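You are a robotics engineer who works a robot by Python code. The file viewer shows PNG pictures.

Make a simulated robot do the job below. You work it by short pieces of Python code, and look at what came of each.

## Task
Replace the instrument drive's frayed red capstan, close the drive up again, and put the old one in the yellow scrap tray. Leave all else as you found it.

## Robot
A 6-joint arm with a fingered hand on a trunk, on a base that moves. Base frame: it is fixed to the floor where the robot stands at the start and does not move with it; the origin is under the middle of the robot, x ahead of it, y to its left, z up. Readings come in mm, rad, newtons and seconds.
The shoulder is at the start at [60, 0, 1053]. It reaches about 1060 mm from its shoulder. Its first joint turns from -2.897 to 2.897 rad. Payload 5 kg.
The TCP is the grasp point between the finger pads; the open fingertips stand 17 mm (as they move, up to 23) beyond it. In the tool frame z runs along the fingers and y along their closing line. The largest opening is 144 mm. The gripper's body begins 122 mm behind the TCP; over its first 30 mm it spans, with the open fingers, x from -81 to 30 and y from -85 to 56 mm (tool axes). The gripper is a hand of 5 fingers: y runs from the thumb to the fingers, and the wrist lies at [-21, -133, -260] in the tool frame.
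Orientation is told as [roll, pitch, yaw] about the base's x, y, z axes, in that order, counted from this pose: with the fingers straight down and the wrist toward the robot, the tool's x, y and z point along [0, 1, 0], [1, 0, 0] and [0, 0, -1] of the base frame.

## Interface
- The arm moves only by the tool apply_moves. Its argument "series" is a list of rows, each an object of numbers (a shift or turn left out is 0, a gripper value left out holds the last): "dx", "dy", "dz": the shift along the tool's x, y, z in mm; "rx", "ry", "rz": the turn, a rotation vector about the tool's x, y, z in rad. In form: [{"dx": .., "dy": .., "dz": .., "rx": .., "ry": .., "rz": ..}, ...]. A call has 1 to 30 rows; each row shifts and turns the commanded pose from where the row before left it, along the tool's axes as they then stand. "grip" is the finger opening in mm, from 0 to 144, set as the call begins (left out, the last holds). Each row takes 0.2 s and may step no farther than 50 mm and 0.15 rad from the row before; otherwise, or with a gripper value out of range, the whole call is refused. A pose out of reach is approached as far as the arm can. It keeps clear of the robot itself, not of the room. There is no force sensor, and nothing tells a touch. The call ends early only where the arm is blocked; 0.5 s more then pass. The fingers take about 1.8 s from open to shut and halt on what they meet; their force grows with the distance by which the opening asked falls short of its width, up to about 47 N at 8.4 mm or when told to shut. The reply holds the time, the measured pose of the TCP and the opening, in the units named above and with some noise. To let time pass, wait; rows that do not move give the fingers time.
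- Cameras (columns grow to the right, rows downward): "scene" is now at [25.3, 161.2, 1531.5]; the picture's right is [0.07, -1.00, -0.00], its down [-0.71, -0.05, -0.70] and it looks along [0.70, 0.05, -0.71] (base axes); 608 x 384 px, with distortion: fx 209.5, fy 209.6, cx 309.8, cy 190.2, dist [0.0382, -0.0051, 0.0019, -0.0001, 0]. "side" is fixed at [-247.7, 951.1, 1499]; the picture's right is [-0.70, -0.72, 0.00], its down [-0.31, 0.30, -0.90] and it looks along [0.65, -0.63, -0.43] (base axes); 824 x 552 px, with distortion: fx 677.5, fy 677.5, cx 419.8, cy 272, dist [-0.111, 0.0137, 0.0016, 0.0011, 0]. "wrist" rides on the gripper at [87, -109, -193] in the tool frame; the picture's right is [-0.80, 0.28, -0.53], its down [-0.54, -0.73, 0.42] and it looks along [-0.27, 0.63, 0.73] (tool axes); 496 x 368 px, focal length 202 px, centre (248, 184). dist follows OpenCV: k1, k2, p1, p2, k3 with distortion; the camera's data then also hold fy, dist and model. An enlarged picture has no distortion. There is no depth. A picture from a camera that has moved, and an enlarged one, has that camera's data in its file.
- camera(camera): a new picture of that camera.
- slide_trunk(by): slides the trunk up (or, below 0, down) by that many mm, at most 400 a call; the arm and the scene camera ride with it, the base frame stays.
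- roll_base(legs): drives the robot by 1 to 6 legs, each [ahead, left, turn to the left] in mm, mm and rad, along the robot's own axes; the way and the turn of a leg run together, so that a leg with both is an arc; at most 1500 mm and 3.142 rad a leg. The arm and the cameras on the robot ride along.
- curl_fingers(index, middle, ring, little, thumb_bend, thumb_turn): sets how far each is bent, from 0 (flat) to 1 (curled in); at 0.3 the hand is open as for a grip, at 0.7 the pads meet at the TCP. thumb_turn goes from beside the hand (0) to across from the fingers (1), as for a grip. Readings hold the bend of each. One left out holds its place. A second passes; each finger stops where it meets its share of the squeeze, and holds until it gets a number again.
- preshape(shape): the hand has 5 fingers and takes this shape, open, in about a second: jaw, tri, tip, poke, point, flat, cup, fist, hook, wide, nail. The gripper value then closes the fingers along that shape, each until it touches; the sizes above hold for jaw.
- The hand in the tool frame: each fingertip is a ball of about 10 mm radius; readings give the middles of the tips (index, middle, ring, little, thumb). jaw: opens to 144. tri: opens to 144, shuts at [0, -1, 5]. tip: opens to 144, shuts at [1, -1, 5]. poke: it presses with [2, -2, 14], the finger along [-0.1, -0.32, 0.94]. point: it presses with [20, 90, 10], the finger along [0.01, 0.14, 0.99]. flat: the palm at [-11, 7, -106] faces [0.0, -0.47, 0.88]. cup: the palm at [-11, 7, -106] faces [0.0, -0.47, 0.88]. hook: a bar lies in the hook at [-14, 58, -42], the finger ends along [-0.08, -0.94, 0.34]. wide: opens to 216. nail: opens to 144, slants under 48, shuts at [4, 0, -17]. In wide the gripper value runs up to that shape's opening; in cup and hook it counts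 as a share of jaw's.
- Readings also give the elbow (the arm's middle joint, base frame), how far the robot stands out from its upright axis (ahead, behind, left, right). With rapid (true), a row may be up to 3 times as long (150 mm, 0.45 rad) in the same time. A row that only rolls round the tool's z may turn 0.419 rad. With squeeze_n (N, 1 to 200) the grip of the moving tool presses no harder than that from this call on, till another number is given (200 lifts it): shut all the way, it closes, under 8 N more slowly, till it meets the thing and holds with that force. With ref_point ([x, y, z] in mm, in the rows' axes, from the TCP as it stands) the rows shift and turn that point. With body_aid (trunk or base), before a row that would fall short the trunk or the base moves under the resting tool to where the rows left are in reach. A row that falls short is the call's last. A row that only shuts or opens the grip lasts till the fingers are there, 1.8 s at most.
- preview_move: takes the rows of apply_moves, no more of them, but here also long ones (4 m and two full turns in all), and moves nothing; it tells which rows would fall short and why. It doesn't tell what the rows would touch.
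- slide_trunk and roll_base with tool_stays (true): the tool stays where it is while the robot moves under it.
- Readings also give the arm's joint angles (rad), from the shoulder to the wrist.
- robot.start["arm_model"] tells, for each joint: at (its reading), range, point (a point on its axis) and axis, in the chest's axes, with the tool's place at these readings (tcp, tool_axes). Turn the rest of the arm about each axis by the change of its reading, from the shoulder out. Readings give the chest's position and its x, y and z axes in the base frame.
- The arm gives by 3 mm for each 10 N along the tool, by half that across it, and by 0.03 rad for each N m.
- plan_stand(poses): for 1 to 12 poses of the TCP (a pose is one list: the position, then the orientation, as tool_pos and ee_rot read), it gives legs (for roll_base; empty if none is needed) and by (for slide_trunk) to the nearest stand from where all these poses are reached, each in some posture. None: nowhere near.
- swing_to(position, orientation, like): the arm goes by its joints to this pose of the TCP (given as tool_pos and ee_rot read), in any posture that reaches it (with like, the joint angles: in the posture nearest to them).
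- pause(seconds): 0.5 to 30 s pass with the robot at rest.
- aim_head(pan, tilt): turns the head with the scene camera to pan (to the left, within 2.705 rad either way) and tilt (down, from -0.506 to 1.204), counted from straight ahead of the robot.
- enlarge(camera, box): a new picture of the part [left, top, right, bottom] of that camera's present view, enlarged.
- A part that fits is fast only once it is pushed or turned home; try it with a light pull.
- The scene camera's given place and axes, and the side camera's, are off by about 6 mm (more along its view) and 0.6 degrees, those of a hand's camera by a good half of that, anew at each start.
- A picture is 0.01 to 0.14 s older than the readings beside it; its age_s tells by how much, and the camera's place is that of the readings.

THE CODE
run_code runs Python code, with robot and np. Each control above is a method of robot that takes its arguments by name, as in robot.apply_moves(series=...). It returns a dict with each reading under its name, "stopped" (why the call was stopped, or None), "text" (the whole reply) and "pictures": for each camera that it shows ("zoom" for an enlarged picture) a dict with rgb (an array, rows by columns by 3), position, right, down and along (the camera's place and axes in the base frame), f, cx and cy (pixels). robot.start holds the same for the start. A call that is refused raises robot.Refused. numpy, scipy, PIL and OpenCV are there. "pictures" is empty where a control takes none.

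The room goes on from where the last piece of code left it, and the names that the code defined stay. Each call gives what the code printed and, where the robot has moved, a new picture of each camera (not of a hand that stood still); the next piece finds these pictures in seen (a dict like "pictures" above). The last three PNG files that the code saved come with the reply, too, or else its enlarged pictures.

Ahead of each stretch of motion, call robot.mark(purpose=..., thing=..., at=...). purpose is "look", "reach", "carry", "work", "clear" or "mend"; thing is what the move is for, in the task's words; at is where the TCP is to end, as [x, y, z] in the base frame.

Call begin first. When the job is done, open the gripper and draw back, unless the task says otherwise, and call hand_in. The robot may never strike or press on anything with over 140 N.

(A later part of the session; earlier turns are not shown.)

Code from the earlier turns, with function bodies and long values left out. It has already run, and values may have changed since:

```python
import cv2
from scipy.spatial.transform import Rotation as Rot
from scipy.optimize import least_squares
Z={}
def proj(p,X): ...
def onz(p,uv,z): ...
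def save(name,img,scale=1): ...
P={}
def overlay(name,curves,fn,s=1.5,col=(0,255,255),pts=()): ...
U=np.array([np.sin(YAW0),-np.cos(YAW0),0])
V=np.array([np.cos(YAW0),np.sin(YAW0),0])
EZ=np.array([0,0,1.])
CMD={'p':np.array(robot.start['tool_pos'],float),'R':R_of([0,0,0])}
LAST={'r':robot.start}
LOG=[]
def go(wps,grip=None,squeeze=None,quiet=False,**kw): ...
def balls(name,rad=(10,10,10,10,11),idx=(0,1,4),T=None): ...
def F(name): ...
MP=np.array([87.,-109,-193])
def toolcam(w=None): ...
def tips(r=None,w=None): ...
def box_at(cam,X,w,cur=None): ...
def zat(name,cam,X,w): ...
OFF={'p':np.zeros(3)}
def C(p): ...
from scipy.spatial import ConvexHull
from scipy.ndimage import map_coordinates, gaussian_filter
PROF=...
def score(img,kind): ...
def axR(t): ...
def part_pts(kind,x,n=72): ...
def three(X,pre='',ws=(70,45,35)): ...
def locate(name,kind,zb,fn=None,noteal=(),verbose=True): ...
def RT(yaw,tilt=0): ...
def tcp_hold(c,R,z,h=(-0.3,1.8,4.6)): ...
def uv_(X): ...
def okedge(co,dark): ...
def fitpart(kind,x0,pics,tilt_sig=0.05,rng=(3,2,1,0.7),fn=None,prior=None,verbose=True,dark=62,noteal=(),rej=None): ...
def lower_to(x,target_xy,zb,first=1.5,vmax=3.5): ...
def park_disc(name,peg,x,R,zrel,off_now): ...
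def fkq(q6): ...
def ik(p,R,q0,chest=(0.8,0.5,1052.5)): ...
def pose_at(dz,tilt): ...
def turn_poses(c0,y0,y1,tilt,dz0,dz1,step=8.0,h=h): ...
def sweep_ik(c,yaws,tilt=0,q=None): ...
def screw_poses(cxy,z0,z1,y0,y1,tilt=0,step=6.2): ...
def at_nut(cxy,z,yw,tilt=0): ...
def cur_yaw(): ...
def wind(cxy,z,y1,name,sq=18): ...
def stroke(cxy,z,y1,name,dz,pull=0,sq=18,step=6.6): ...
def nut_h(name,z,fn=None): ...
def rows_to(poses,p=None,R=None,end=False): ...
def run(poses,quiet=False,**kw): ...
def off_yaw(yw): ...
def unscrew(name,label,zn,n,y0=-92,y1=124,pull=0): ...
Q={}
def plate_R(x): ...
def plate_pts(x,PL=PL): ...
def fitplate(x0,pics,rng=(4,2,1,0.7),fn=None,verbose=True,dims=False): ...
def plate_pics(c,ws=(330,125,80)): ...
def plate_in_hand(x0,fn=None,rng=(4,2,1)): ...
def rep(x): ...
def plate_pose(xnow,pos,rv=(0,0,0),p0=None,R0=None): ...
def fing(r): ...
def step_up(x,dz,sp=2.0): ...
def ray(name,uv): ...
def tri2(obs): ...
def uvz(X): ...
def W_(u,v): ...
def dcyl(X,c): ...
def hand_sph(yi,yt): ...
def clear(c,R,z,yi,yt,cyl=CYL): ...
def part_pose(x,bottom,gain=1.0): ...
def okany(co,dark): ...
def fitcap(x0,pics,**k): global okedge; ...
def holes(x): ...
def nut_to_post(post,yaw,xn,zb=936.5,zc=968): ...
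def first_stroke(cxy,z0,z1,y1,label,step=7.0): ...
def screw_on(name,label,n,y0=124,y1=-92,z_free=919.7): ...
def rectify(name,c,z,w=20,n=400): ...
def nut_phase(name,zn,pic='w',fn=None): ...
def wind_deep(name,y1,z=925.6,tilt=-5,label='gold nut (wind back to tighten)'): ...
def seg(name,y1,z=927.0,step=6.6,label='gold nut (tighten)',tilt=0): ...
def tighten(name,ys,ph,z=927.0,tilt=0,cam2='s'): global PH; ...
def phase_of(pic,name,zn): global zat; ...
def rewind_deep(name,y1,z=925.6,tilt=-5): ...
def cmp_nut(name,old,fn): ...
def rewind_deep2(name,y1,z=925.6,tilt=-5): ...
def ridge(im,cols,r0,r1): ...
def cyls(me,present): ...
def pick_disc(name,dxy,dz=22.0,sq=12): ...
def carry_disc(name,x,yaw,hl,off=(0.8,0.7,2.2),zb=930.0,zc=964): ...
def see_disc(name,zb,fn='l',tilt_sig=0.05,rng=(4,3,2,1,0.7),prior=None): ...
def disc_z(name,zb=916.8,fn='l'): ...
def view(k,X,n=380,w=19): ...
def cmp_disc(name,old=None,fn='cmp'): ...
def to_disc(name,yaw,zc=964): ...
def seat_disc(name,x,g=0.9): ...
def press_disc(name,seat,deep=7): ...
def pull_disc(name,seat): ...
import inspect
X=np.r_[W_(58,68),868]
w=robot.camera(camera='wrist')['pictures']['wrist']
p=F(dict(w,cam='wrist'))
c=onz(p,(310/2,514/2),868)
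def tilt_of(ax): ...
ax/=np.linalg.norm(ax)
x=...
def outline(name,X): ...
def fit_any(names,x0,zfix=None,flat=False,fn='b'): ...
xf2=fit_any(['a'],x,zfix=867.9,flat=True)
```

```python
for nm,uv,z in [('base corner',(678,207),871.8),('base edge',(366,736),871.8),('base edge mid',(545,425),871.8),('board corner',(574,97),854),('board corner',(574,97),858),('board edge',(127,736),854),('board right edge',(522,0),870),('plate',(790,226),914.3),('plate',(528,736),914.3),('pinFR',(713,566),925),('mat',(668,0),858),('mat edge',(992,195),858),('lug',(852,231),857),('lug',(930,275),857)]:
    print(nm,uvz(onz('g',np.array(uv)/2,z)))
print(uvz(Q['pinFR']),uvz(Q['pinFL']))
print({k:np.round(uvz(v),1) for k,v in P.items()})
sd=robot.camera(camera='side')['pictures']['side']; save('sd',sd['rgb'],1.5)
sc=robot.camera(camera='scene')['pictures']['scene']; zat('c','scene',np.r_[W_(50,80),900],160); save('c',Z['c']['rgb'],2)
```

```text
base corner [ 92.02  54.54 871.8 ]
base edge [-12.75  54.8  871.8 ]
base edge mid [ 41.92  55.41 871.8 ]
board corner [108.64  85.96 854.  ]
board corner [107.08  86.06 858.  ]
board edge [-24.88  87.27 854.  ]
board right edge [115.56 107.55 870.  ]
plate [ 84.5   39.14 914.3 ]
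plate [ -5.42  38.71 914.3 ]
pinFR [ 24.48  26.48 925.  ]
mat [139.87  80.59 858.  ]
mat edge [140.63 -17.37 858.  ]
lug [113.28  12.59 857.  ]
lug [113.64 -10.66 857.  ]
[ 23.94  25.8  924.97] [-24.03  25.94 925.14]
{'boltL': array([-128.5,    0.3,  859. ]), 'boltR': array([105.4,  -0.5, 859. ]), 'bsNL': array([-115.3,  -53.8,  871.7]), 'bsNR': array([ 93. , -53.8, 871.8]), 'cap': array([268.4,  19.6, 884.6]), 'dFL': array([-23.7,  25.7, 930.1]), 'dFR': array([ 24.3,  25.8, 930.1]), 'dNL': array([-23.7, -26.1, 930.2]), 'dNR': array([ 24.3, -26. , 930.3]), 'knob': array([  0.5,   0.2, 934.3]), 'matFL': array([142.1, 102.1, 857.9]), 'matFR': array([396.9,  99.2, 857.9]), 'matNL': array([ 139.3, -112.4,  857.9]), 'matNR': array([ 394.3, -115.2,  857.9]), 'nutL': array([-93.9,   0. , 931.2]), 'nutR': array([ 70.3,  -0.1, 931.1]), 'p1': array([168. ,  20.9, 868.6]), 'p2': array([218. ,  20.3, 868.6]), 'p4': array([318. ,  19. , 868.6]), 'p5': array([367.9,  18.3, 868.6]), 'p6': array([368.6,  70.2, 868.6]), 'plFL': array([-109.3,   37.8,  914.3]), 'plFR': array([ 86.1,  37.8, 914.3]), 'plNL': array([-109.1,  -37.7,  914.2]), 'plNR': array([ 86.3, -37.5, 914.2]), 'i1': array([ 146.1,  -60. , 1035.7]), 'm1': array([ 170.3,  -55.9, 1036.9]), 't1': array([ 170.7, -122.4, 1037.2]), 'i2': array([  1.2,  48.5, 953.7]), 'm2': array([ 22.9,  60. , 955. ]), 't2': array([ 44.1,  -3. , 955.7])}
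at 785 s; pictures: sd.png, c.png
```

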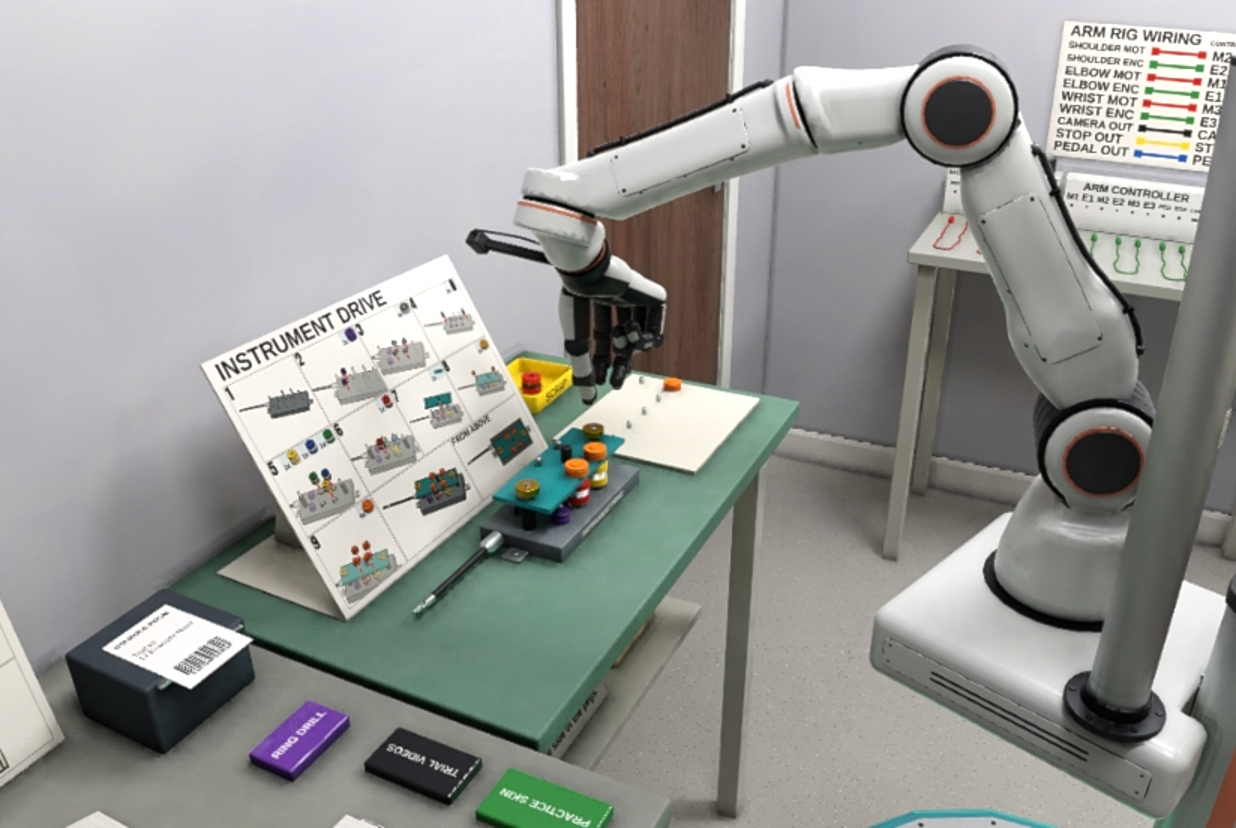

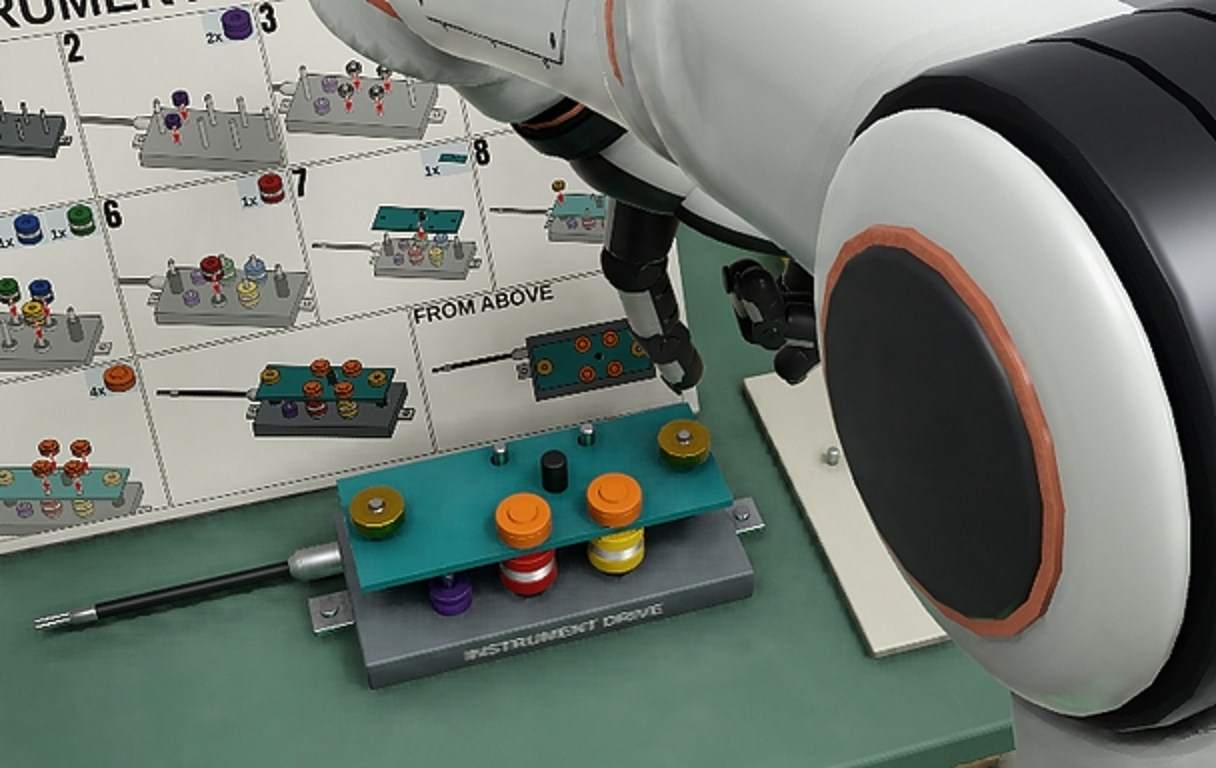

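```python
DF=xf2.copy(); cF=DF[:3]+6*axR(DF[3:5])[:,2]
robot.mark(purpose='mend',thing='fallen orange disc',at=[float(a) for a in cF+EZ*5])
r=robot.preshape(shape='tip'); print(r['fingertips'],r['bend'],r['opening'])
r=robot.curl_fingers(index=0.59,thumb_bend=0.59,middle=0.12,ring=0.12,little=0.12); LAST['r']=r; print(r['text'])
X=CMD['p']+EZ*50+U*30
zat('s','side',X,220); save('s',Z['s']['rgb'],1.3)
```

```text
[[1.4, 82.2, 4.1], [-11.7, -5.2, -63.2], [-34.4, -10.9, -79.4], [-51.8, -12.0, -87.7], [0.0, -81.9, 3.6]] [0.3, 0.91, 0.95, 0.96, 0.33, 0.98] 131.9
t: 786.9
tool_pos: [627.0, 152.9, 976.0]
ee_rot: [-0.004, -0.002, -1.191]
opening: 84.8
shape: fingers
bend: [0.42, 0.87, 0.9, 0.91, 0.6, 0.97]
fingertips: [[10.7, 56.9, 10.1], [-13.7, -0.9, -53.1], [-37.9, -9.4, -65.5], [-53.8, -11.0, -76.4], [6.5, -43.8, 8.2]]
joint angles: [-0.496, 0.398, 0.0, 1.58, -1.131, 1.569, 1.445]
elbow: [211.9, 83.3, 1366.5]
trunk travel left (down, up): [-462.0, 128.0]
robot x, y, heading: [-0.9, -3.0, -0.001]
stands out: [681.0, 319.0, 333.0, 319.0]
chest position: [1.1, 1.5, 1051.1]
chest axes: [[1.0, 0.0, -0.0011], [0.0, 1.0, -0.0011], [0.0011, 0.0011, 1.0]]
head pan, tilt: [0.065, 0.794]
at 787 s; pictures: scene, wrist, side, s.png
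```

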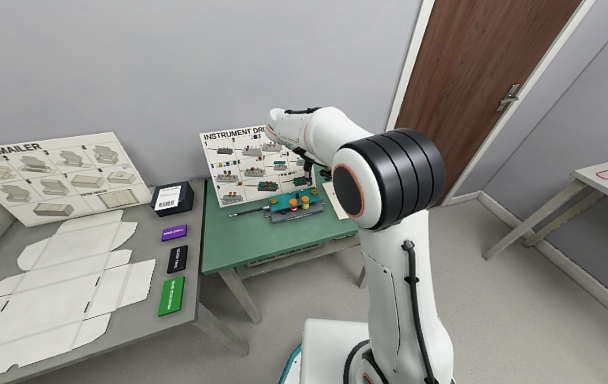

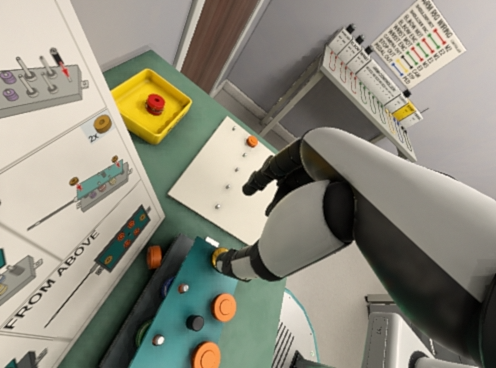

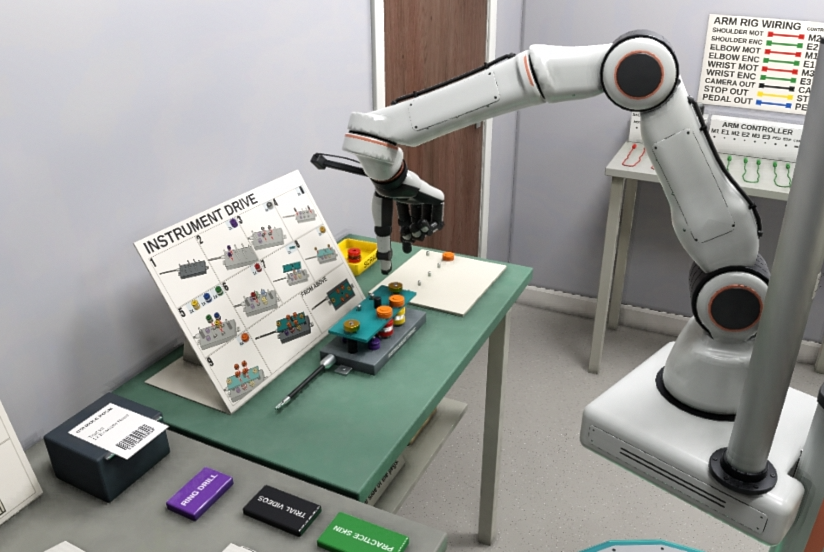

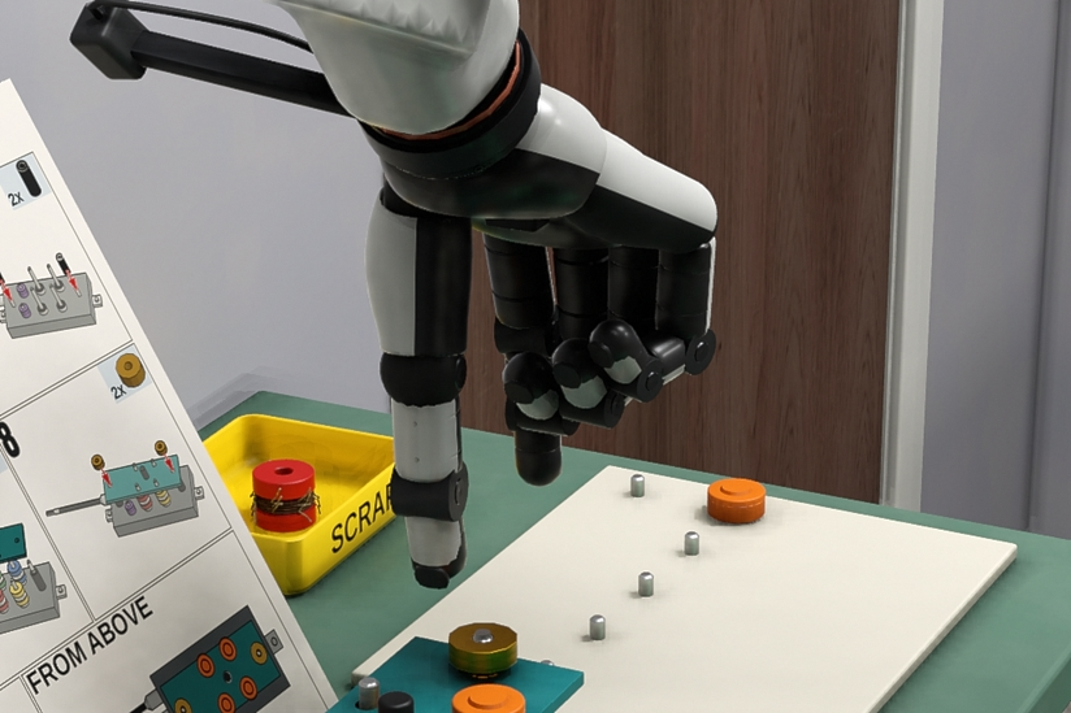

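```python
r=robot.camera(camera='wrist'); print(r['text'])
print([ (l[2]['shape'],l[2]['bend'],l[2]['opening'],l[2]['fingertips'][0],l[2]['fingertips'][4]) for l in LOG if l[2].get('shape')=='tip'][:6])
```

```text
taken
[('tip', [0.63, 0.93, 0.95, 0.96, 0.63, 1.0], 26.0, [0.8, 21.3, 5.6], [0.4, -24.2, 3.7]), ('tip', [0.63, 0.93, 0.95, 0.96, 0.63, 1.0], 26.0, [0.8, 21.3, 5.6], [0.4, -24.2, 3.7]), ('tip', [0.67, 0.97, 0.98, 1.0, 0.67, 1.0], 9.9, [1.0, 12.7, 6.7], [0.7, -16.1, 4.1]), ('tip', [0.68, 1.0, 1.0, 1.0, 0.67, 1.0], 10.0, [0.8, 13.0, 5.2], [0.7, -16.1, 4.1]), ('tip', [0.7, 1.0, 1.0, 1.0, 0.7, 1.0], 0.1, [1.8, 7.5, 6.1], [0.3, -7.7, 4.3]), ('tip', [0.62, 0.93, 0.95, 0.96, 0.63, 1.0], 23.9, [1.0, 22.3, 6.9], [-0.3, -25.2, 3.9])]
at 787 s; pictures: none, as the robot has not moved
```

```python
r=robot.pause(seconds=0.5); LAST['r']=r; print(r['t'],r['bend'],r['fingertips'],r['opening'],r['shape'])
```

```text
787.4 [0.45, 0.84, 0.87, 0.89, 0.57, 0.98] [[9.6, 48.9, 11.1], [-13.7, 1.9, -46.2], [-38.0, -6.6, -58.2], [-53.8, -9.0, -72.4], [6.0, -38.5, 6.4]] 72.1 fingers
at 787 s; pictures: scene, wrist, side
```

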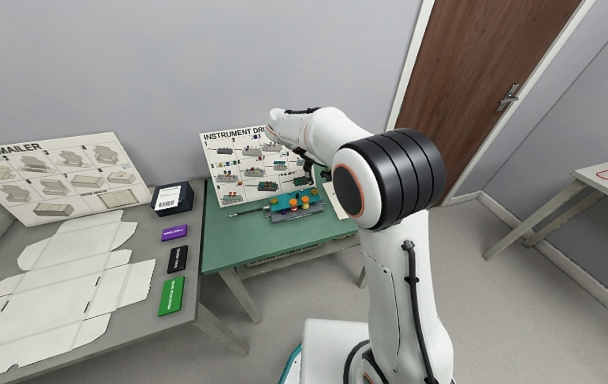

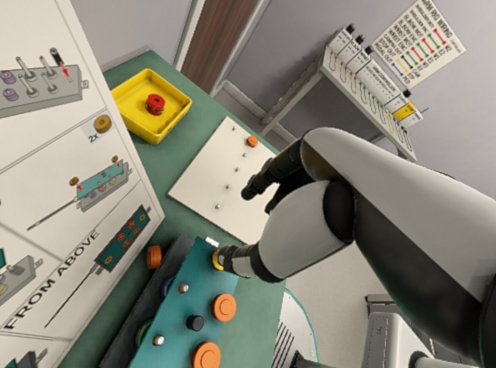

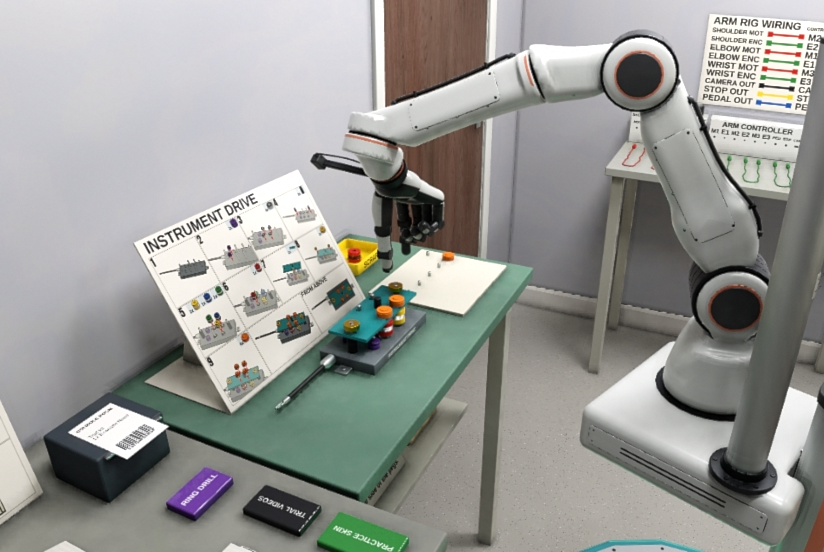

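```python
def RG(yaw,lean=0,pitch=0):
    # lean>0: top of the hand leans toward the drive (-V)
    return Rot.from_rotvec(U*np.radians(lean)).as_matrix()@RT(yaw,pitch)
R=RG(-78,5); print('tool z in uvz',R[:,2]@U,R[:,2]@V)
dst=np.r_[W_(52,60),968]
r=go([(dst,R)],squeeze=200,vmax=14,acc=4,v0=3,v1=3); print(r['t'],r['bend'],r['fingertips'],r['opening'],r['shape'])
```

```text
tool z in uvz 1.5634287951667522e-18 0.08715574274765818
t 789.7 pos [662.4 216.4 970.3] ee [0.086, 0.015, -1.369] err [0.45 0.58 2.35] roterr(mrad) [ 2.08  0.88 -8.23] open 46.7 stopped None
789.7 [0.59, 0.27, 0.33, 0.48, 0.5, 0.98] [[8.8, 29.9, 5.5], [-15.9, 91.9, -2.5], [-40.4, 79.0, -9.5], [-61.4, 56.5, -30.9], [8.0, -31.8, 5.2]] 46.7 fingers
at 790 s; pictures: scene, wrist, side
```

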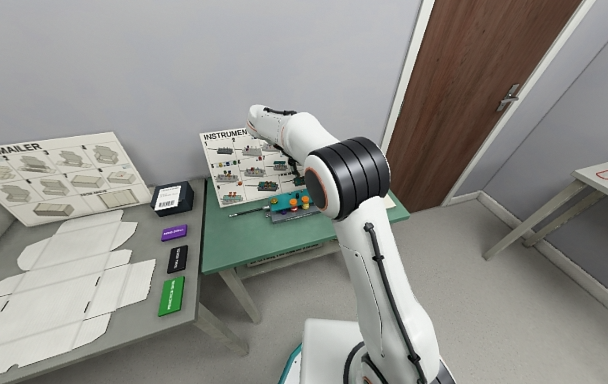

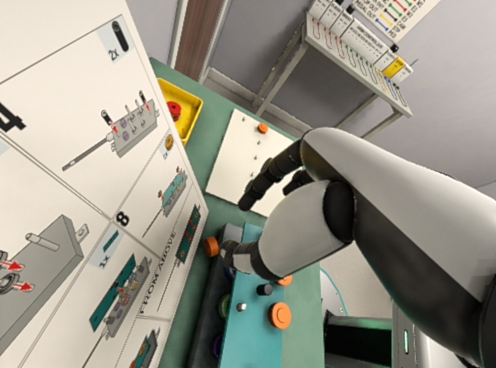

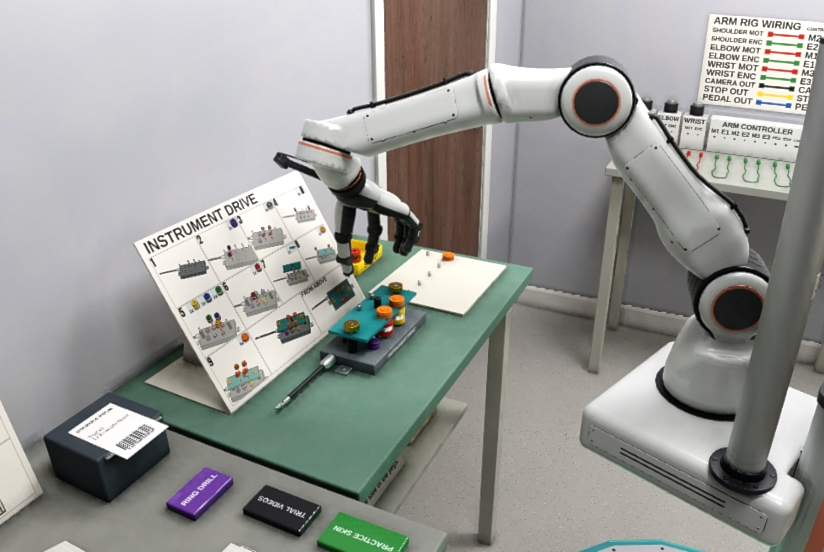

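```python
r=robot.pause(seconds=0.5); LAST['r']=r; print(r['t'],r['bend'],r['fingertips'],r['opening'],r['shape'])
zat('a2','wrist',cF,60)
xf3=fit_any(['a2'],DF,zfix=867.9,flat=True,fn='b')
X=CMD['p']+EZ*50+U*30
zat('s','side',X,220); save('s',Z['s']['rgb'],1.3)
zat('g','wrist',cF,150); save('g',Z['g']['rgb'],2)
print(uvz(onz('g',proj(F('g'),Q['pinFR'])[0],925)))
overlay('g',[],'g',2,pts=[Q['pinFR'],Q['pinFL'],np.r_[W_(93,54),871.8],np.r_[W_(108,86.5),854],np.r_[W_(86.1,37.8),914.3]])
```

```text
790.2 [0.59, 0.21, 0.27, 0.42, 0.48, 0.98] [[8.8, 29.9, 5.5], [-14.5, 105.4, -3.2], [-41.3, 89.7, -9.1], [-62.7, 68.0, -30.6], [8.0, -31.8, 5.2]] 46.7 fingers
bottom uvz [ 50.15  64.1  867.89] centre [ 46.7   69.01 867.9 ] axis uvz [-0.58  0.82  0.  ] med 0.1333085751060842
[ 23.93  25.8  925.  ]
at 790 s; pictures: scene, wrist, side, b.png, s.png, g.png
```

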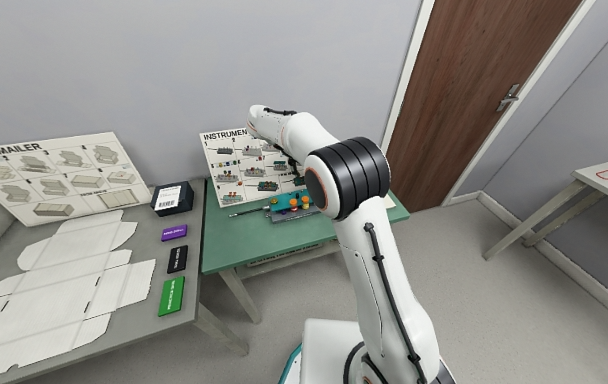

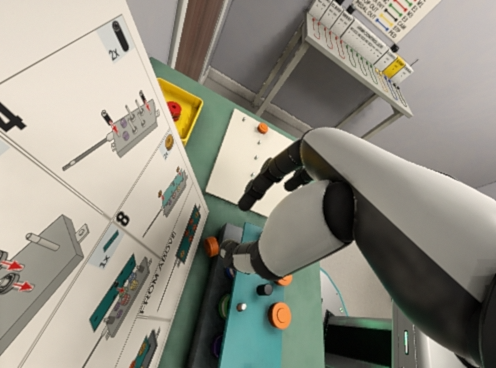

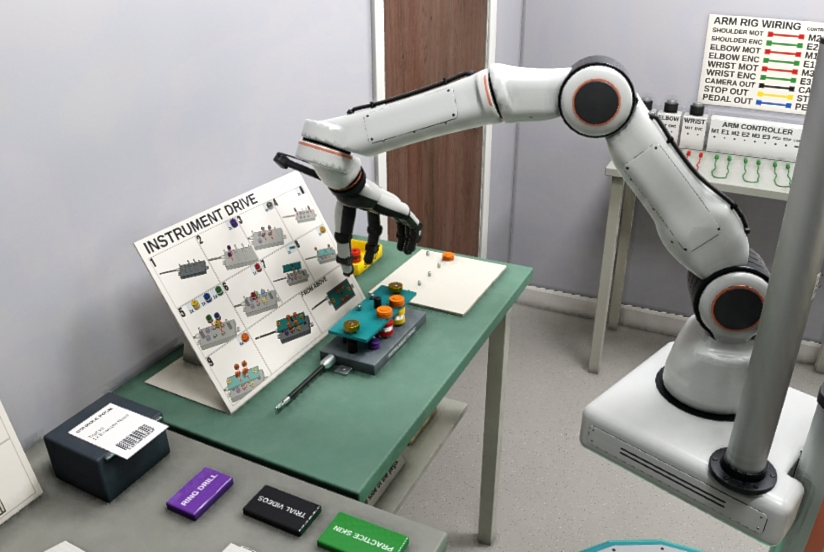

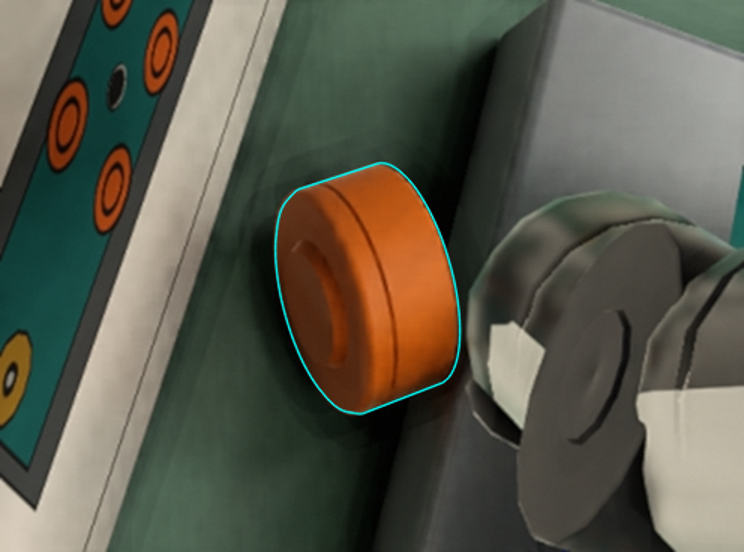

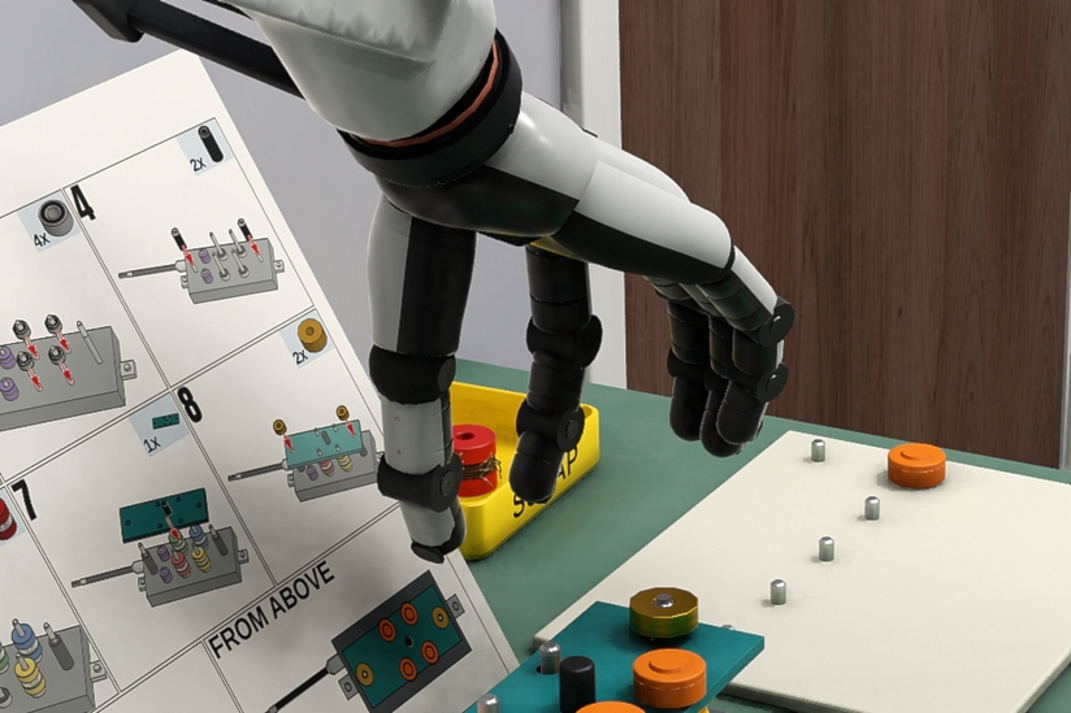

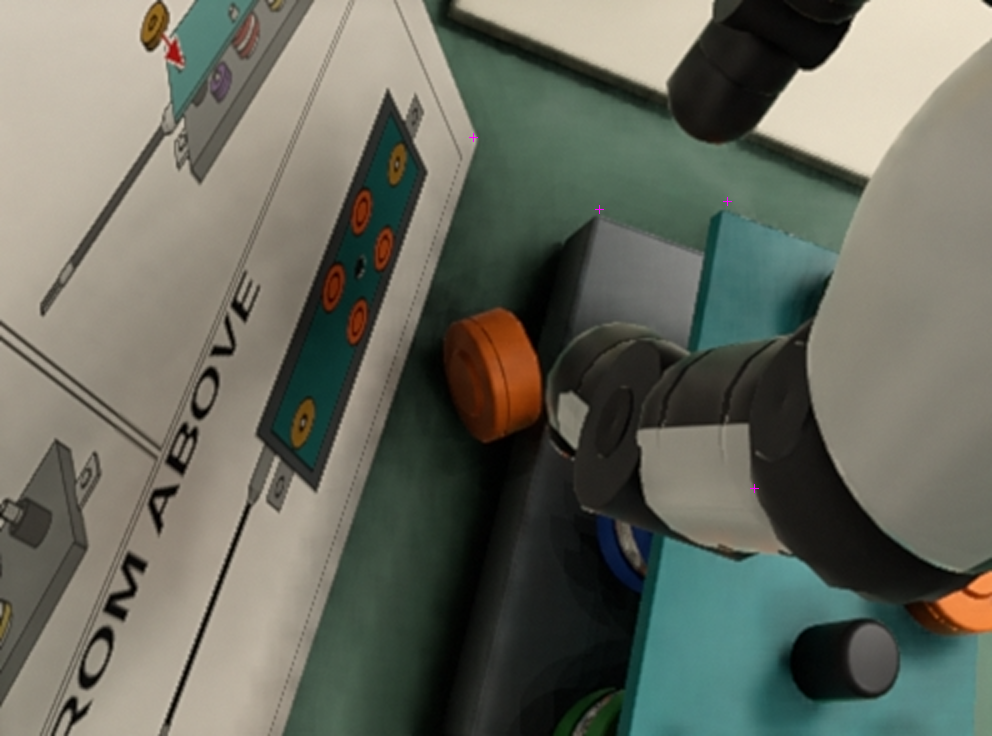

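```python
r=robot.curl_fingers(middle=0.02,ring=0.02,little=0.02); LAST['r']=r; print(r['t'],r['bend'],r['fingertips'],r['opening'],r['shape'])
NB=np.array([0,-0.875,0.484])
def board_d(X): q=uvz(X); return (q-np.array([0,86.5,854]))@NB
def pose_idx(ui,vi,z,R,tip=(8.8,29.9,5.5)): return np.r_[W_(ui,vi),z]-R@np.array(tip)
for yw,ln in[(-75,3),(-75,5),(-80,5),(-80,8)]:
    R=RG(yw,ln); p=pose_idx(66,74,869.5,R)
    print(yw,ln,'cam',uvz(p+R@MP),round(board_d(p+R@MP),1),'thumb',uvz(p+R@np.array([8,-31.8,5.2])),round(board_d(p+R@np.array([8,-31.8,5.2]))-11,1))
    print('    ',[np.round(uvz(p+R@np.array(t))) for t in r['fingertips'][1:4]])
```

```text
791.5 [0.59, 0.02, 0.04, 0.05, 0.41, 0.97] [[8.8, 29.9, 5.5], [-16.0, 145.7, -23.3], [-46.4, 133.8, -29.1], [-73.7, 105.7, -46.7], [8.0, -31.8, 5.2]] 46.8 fingers
-75 3 cam [ -64.85  154.52 1072.49] 46.2 thumb [  4.5   79.04 870.06] 3.3
     [array([179.,  37., 896.]), array([164.,   7., 901.]), array([134., -18., 917.])]
-75 5 cam [ -64.85  147.39 1075.18] 53.8 thumb [  4.5   79.02 870.24] 3.4
     [array([179.,  36., 895.]), array([164.,   6., 898.]), array([134., -20., 914.])]
-80 5 cam [ -56.42  158.4  1076.14] 44.6 thumb [  5.18  84.34 870.71] -1.0
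     [array([175.,  26., 894.]), array([158.,  -2., 898.]), array([126., -25., 913.])]
-80 8 cam [ -56.42  147.47 1080.28] 56.2 thumb [  5.18  84.26 871.24] -0.7
     [array([175.,  25., 892.]), array([158.,  -3., 894.]), array([126., -27., 908.])]
at 791 s; pictures: scene, wrist, side
```

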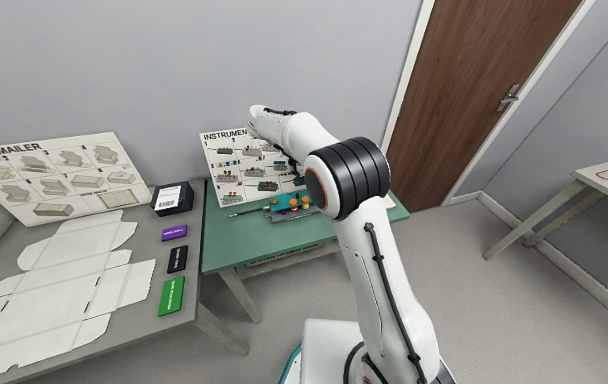

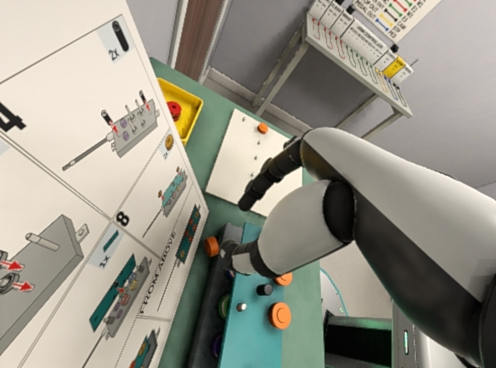

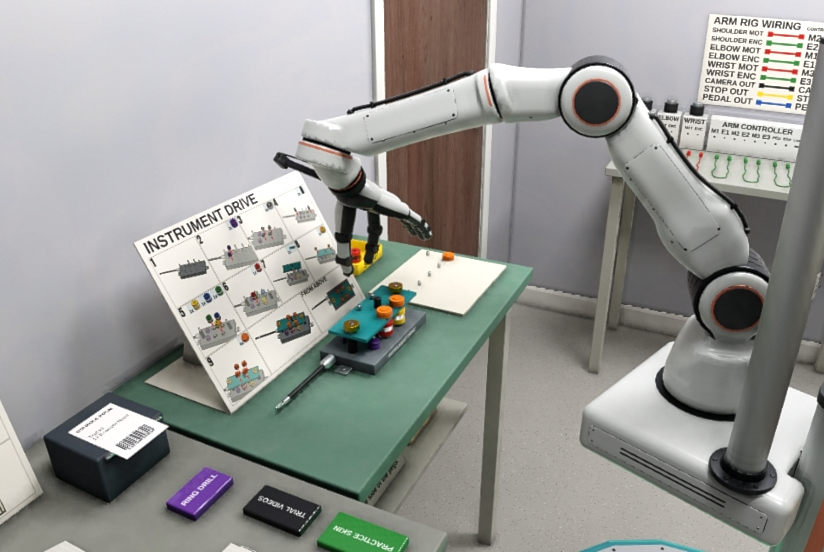

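```python
RGp=RG(-75,4); OFF['p']=np.array([0.5,0.6,2.3])
tg=pose_idx(78,67,893,RGp)
robot.mark(purpose='mend',thing='fallen orange disc',at=[float(a) for a in pose_idx(78,67,869.5,RGp)])
r=go([(C(tg)+EZ*30,RGp),(C(tg),RGp)],vmax=14,acc=3,v0=3,v1=3,squeeze=30); print(r['bend'],r['fingertips'])
zat('a2','wrist',cF,80)
T=tips(r,Z['a2']); print('tips by camera data',[np.round(uvz(t),1) for t in T])
xf3=fit_any(['a2'],DF,zfix=867.9,flat=True,fn='b')
zat('g','wrist',cF,170)
overlay('g',balls('g',idx=(0,4),T=T),'g',2,pts=[Q['pinFR'],Q['pinFL'],np.r_[W_(93,54),871.8],np.r_[W_(108,86.5),854],np.r_[W_(86.1,37.8),914.3]])
zat('s','side',CMD['p']+EZ*50+U*30,160); save('s',Z['s']['rgb'],1.3)
```

```text
t 793.8 pos [662.  220.4 897.7] ee [0.067, 0.006, -1.312] err [1.47 0.64 1.96] roterr(mrad) [-1.46  2.66 -2.9 ] open 76.4 stopped None
[0.59, 0.02, 0.02, 0.01, 0.14, 1.0] [[8.8, 29.9, 5.5], [-15.9, 147.2, -23.7], [-45.2, 135.6, -31.2], [-74.9, 106.6, -50.6], [4.3, -61.3, 6.3]]
tips by camera data [array([ 78. ,  67.6, 892.8]), array([192.2,  29.8, 919.9]), array([177.8,   1.3, 925.4]), array([146. , -26.7, 942.9]), array([-13.2,  72. , 891.9])]
bottom uvz [ 51.19  64.41 867.86] centre [ 47.72  69.3  867.86] axis uvz [-0.58  0.82 -0.  ] med 0.1348993782909414
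at 794 s; pictures: scene, wrist, side, b.png, g.png, s.png
```

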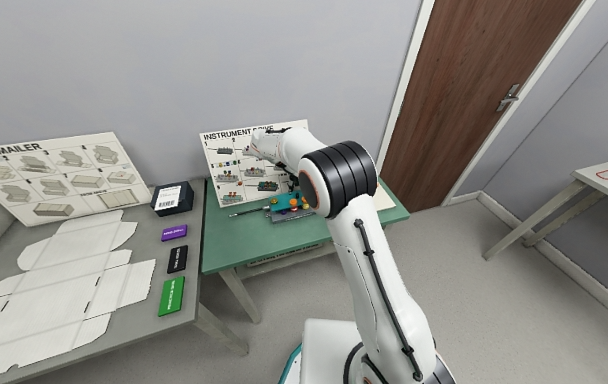

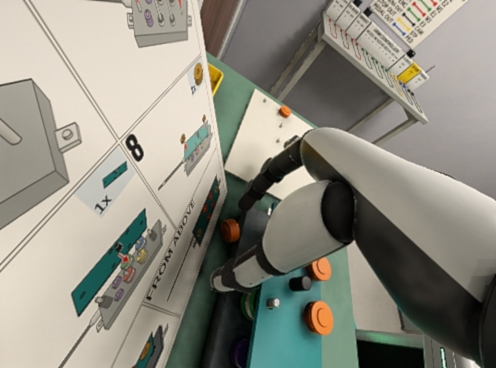

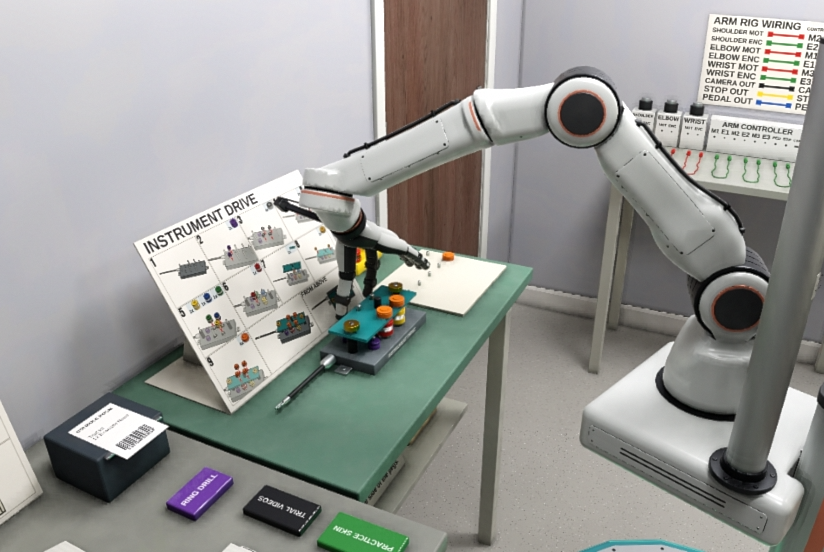

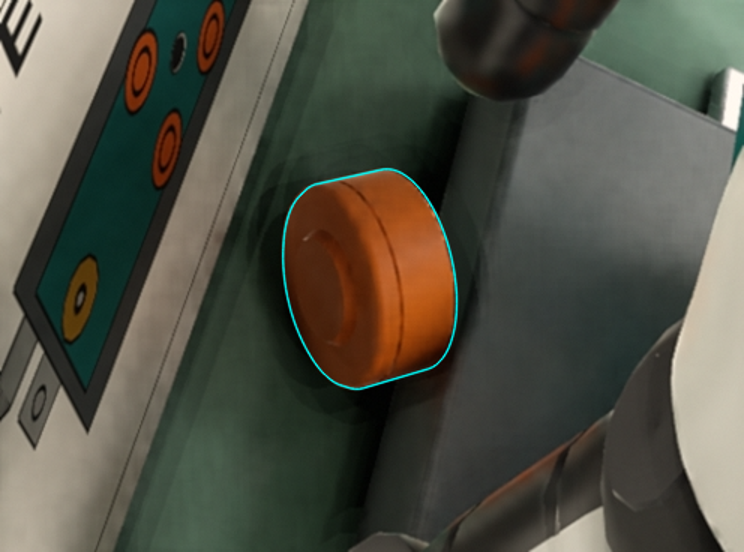

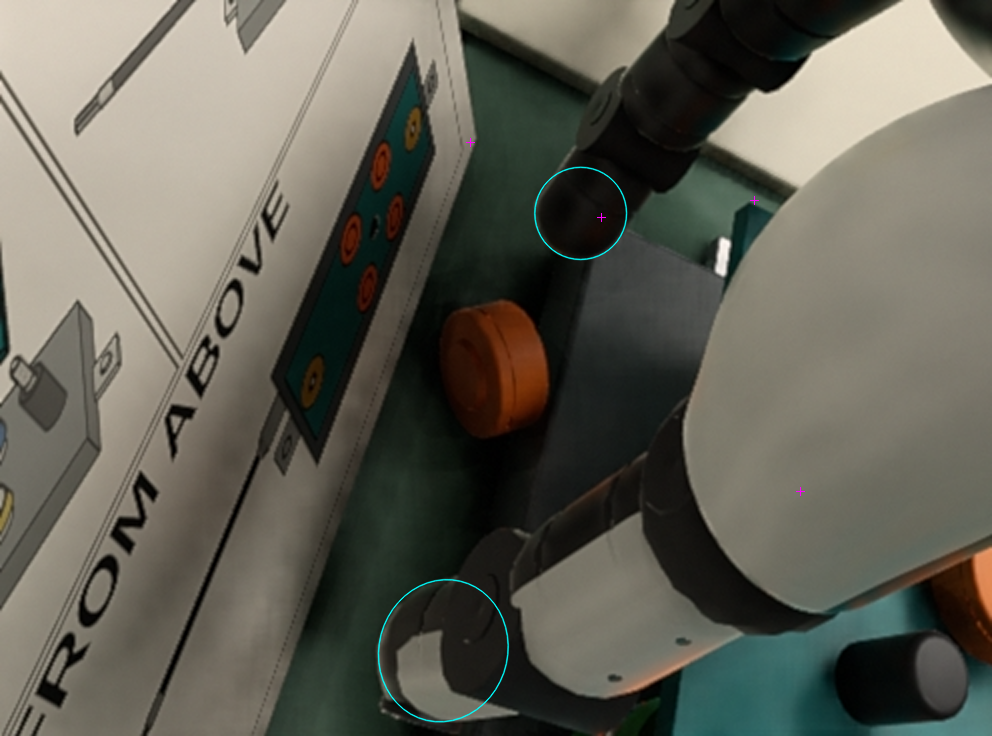

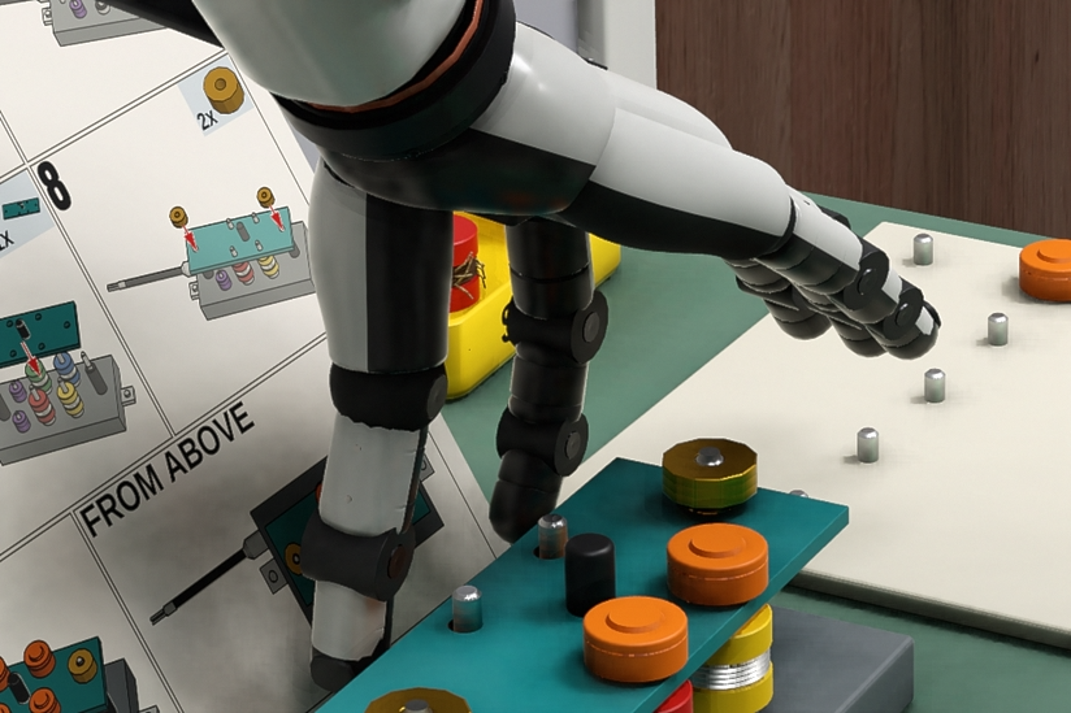

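```python
r=robot.curl_fingers(index=0.59,thumb_bend=0.59,thumb_turn=1.0); LAST['r']=r; print(r['t'],r['bend'],r['fingertips'],r['opening'],r['shape'])
```

```text
795.1 [0.59, 0.02, 0.02, 0.01, 0.13, 1.0] [[8.8, 29.9, 5.5], [-15.9, 147.2, -23.7], [-45.2, 135.6, -31.2], [-74.9, 106.6, -50.6], [-4.7, -60.7, 6.8]] 76.4 fingers
at 795 s; pictures: scene, wrist, side
```

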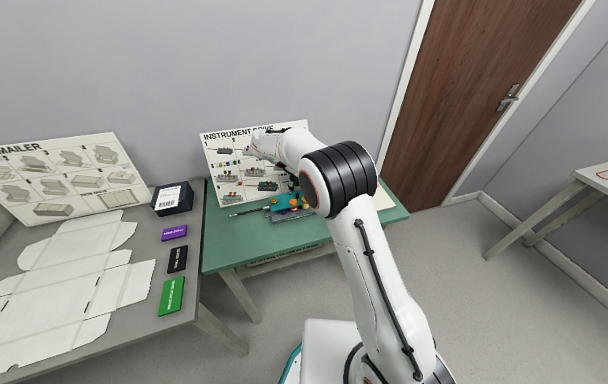

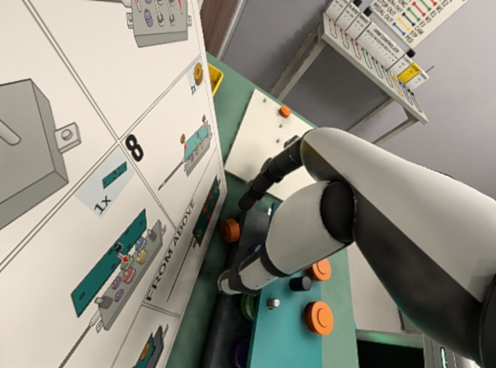

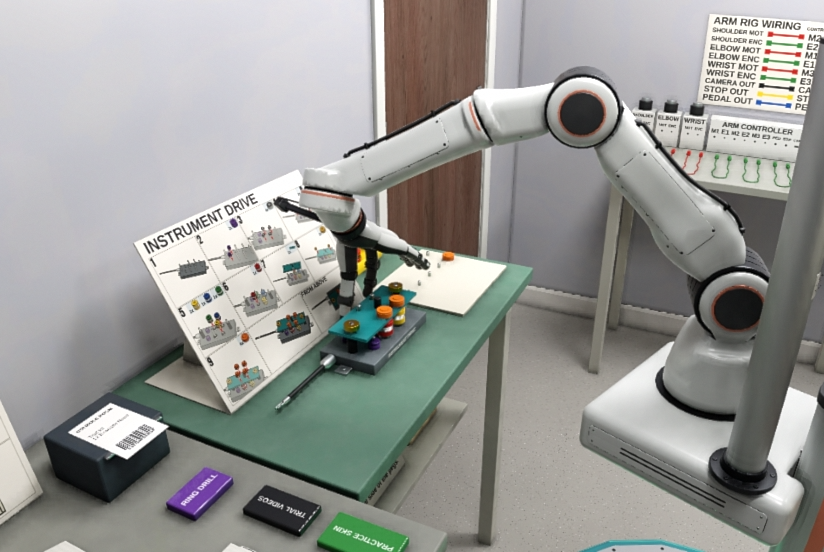

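```python
r=robot.curl_fingers(thumb_bend=0.59); LAST['r']=r; print(r['text'])
zat('s','side',CMD['p']+EZ*50+U*30,160); save('s',Z['s']['rgb'],1.3)
zat('c','scene',CMD['p']+EZ*50,70); save('c',Z['c']['rgb'],1.3)
```

```text
t: 796.4
tool_pos: [662.0, 220.3, 897.6]
ee_rot: [0.067, 0.006, -1.312]
opening: 75.5
shape: fingers
bend: [0.59, 0.02, 0.02, 0.01, 0.13, 1.0]
fingertips: [[8.8, 29.9, 5.5], [-15.9, 147.2, -23.7], [-45.2, 135.6, -31.2], [-74.9, 106.6, -50.6], [-5.8, -60.4, 6.7]]
joint angles: [-0.569, 0.648, 0.0, 1.4, -1.114, 1.567, 1.684]
elbow: [268.1, 129.6, 1310.5]
trunk travel left (down, up): [-462.0, 128.0]
robot x, y, heading: [-0.9, -3.0, -0.001]
stands out: [717.0, 319.0, 403.0, 319.0]
chest position: [1.3, 1.8, 1051.1]
chest axes: [[1.0, 0.0, -0.0013], [0.0, 1.0, -0.0013], [0.0013, 0.0013, 1.0]]
head pan, tilt: [0.065, 0.794]
at 796 s; pictures: scene, wrist, side, s.png, c.png
```

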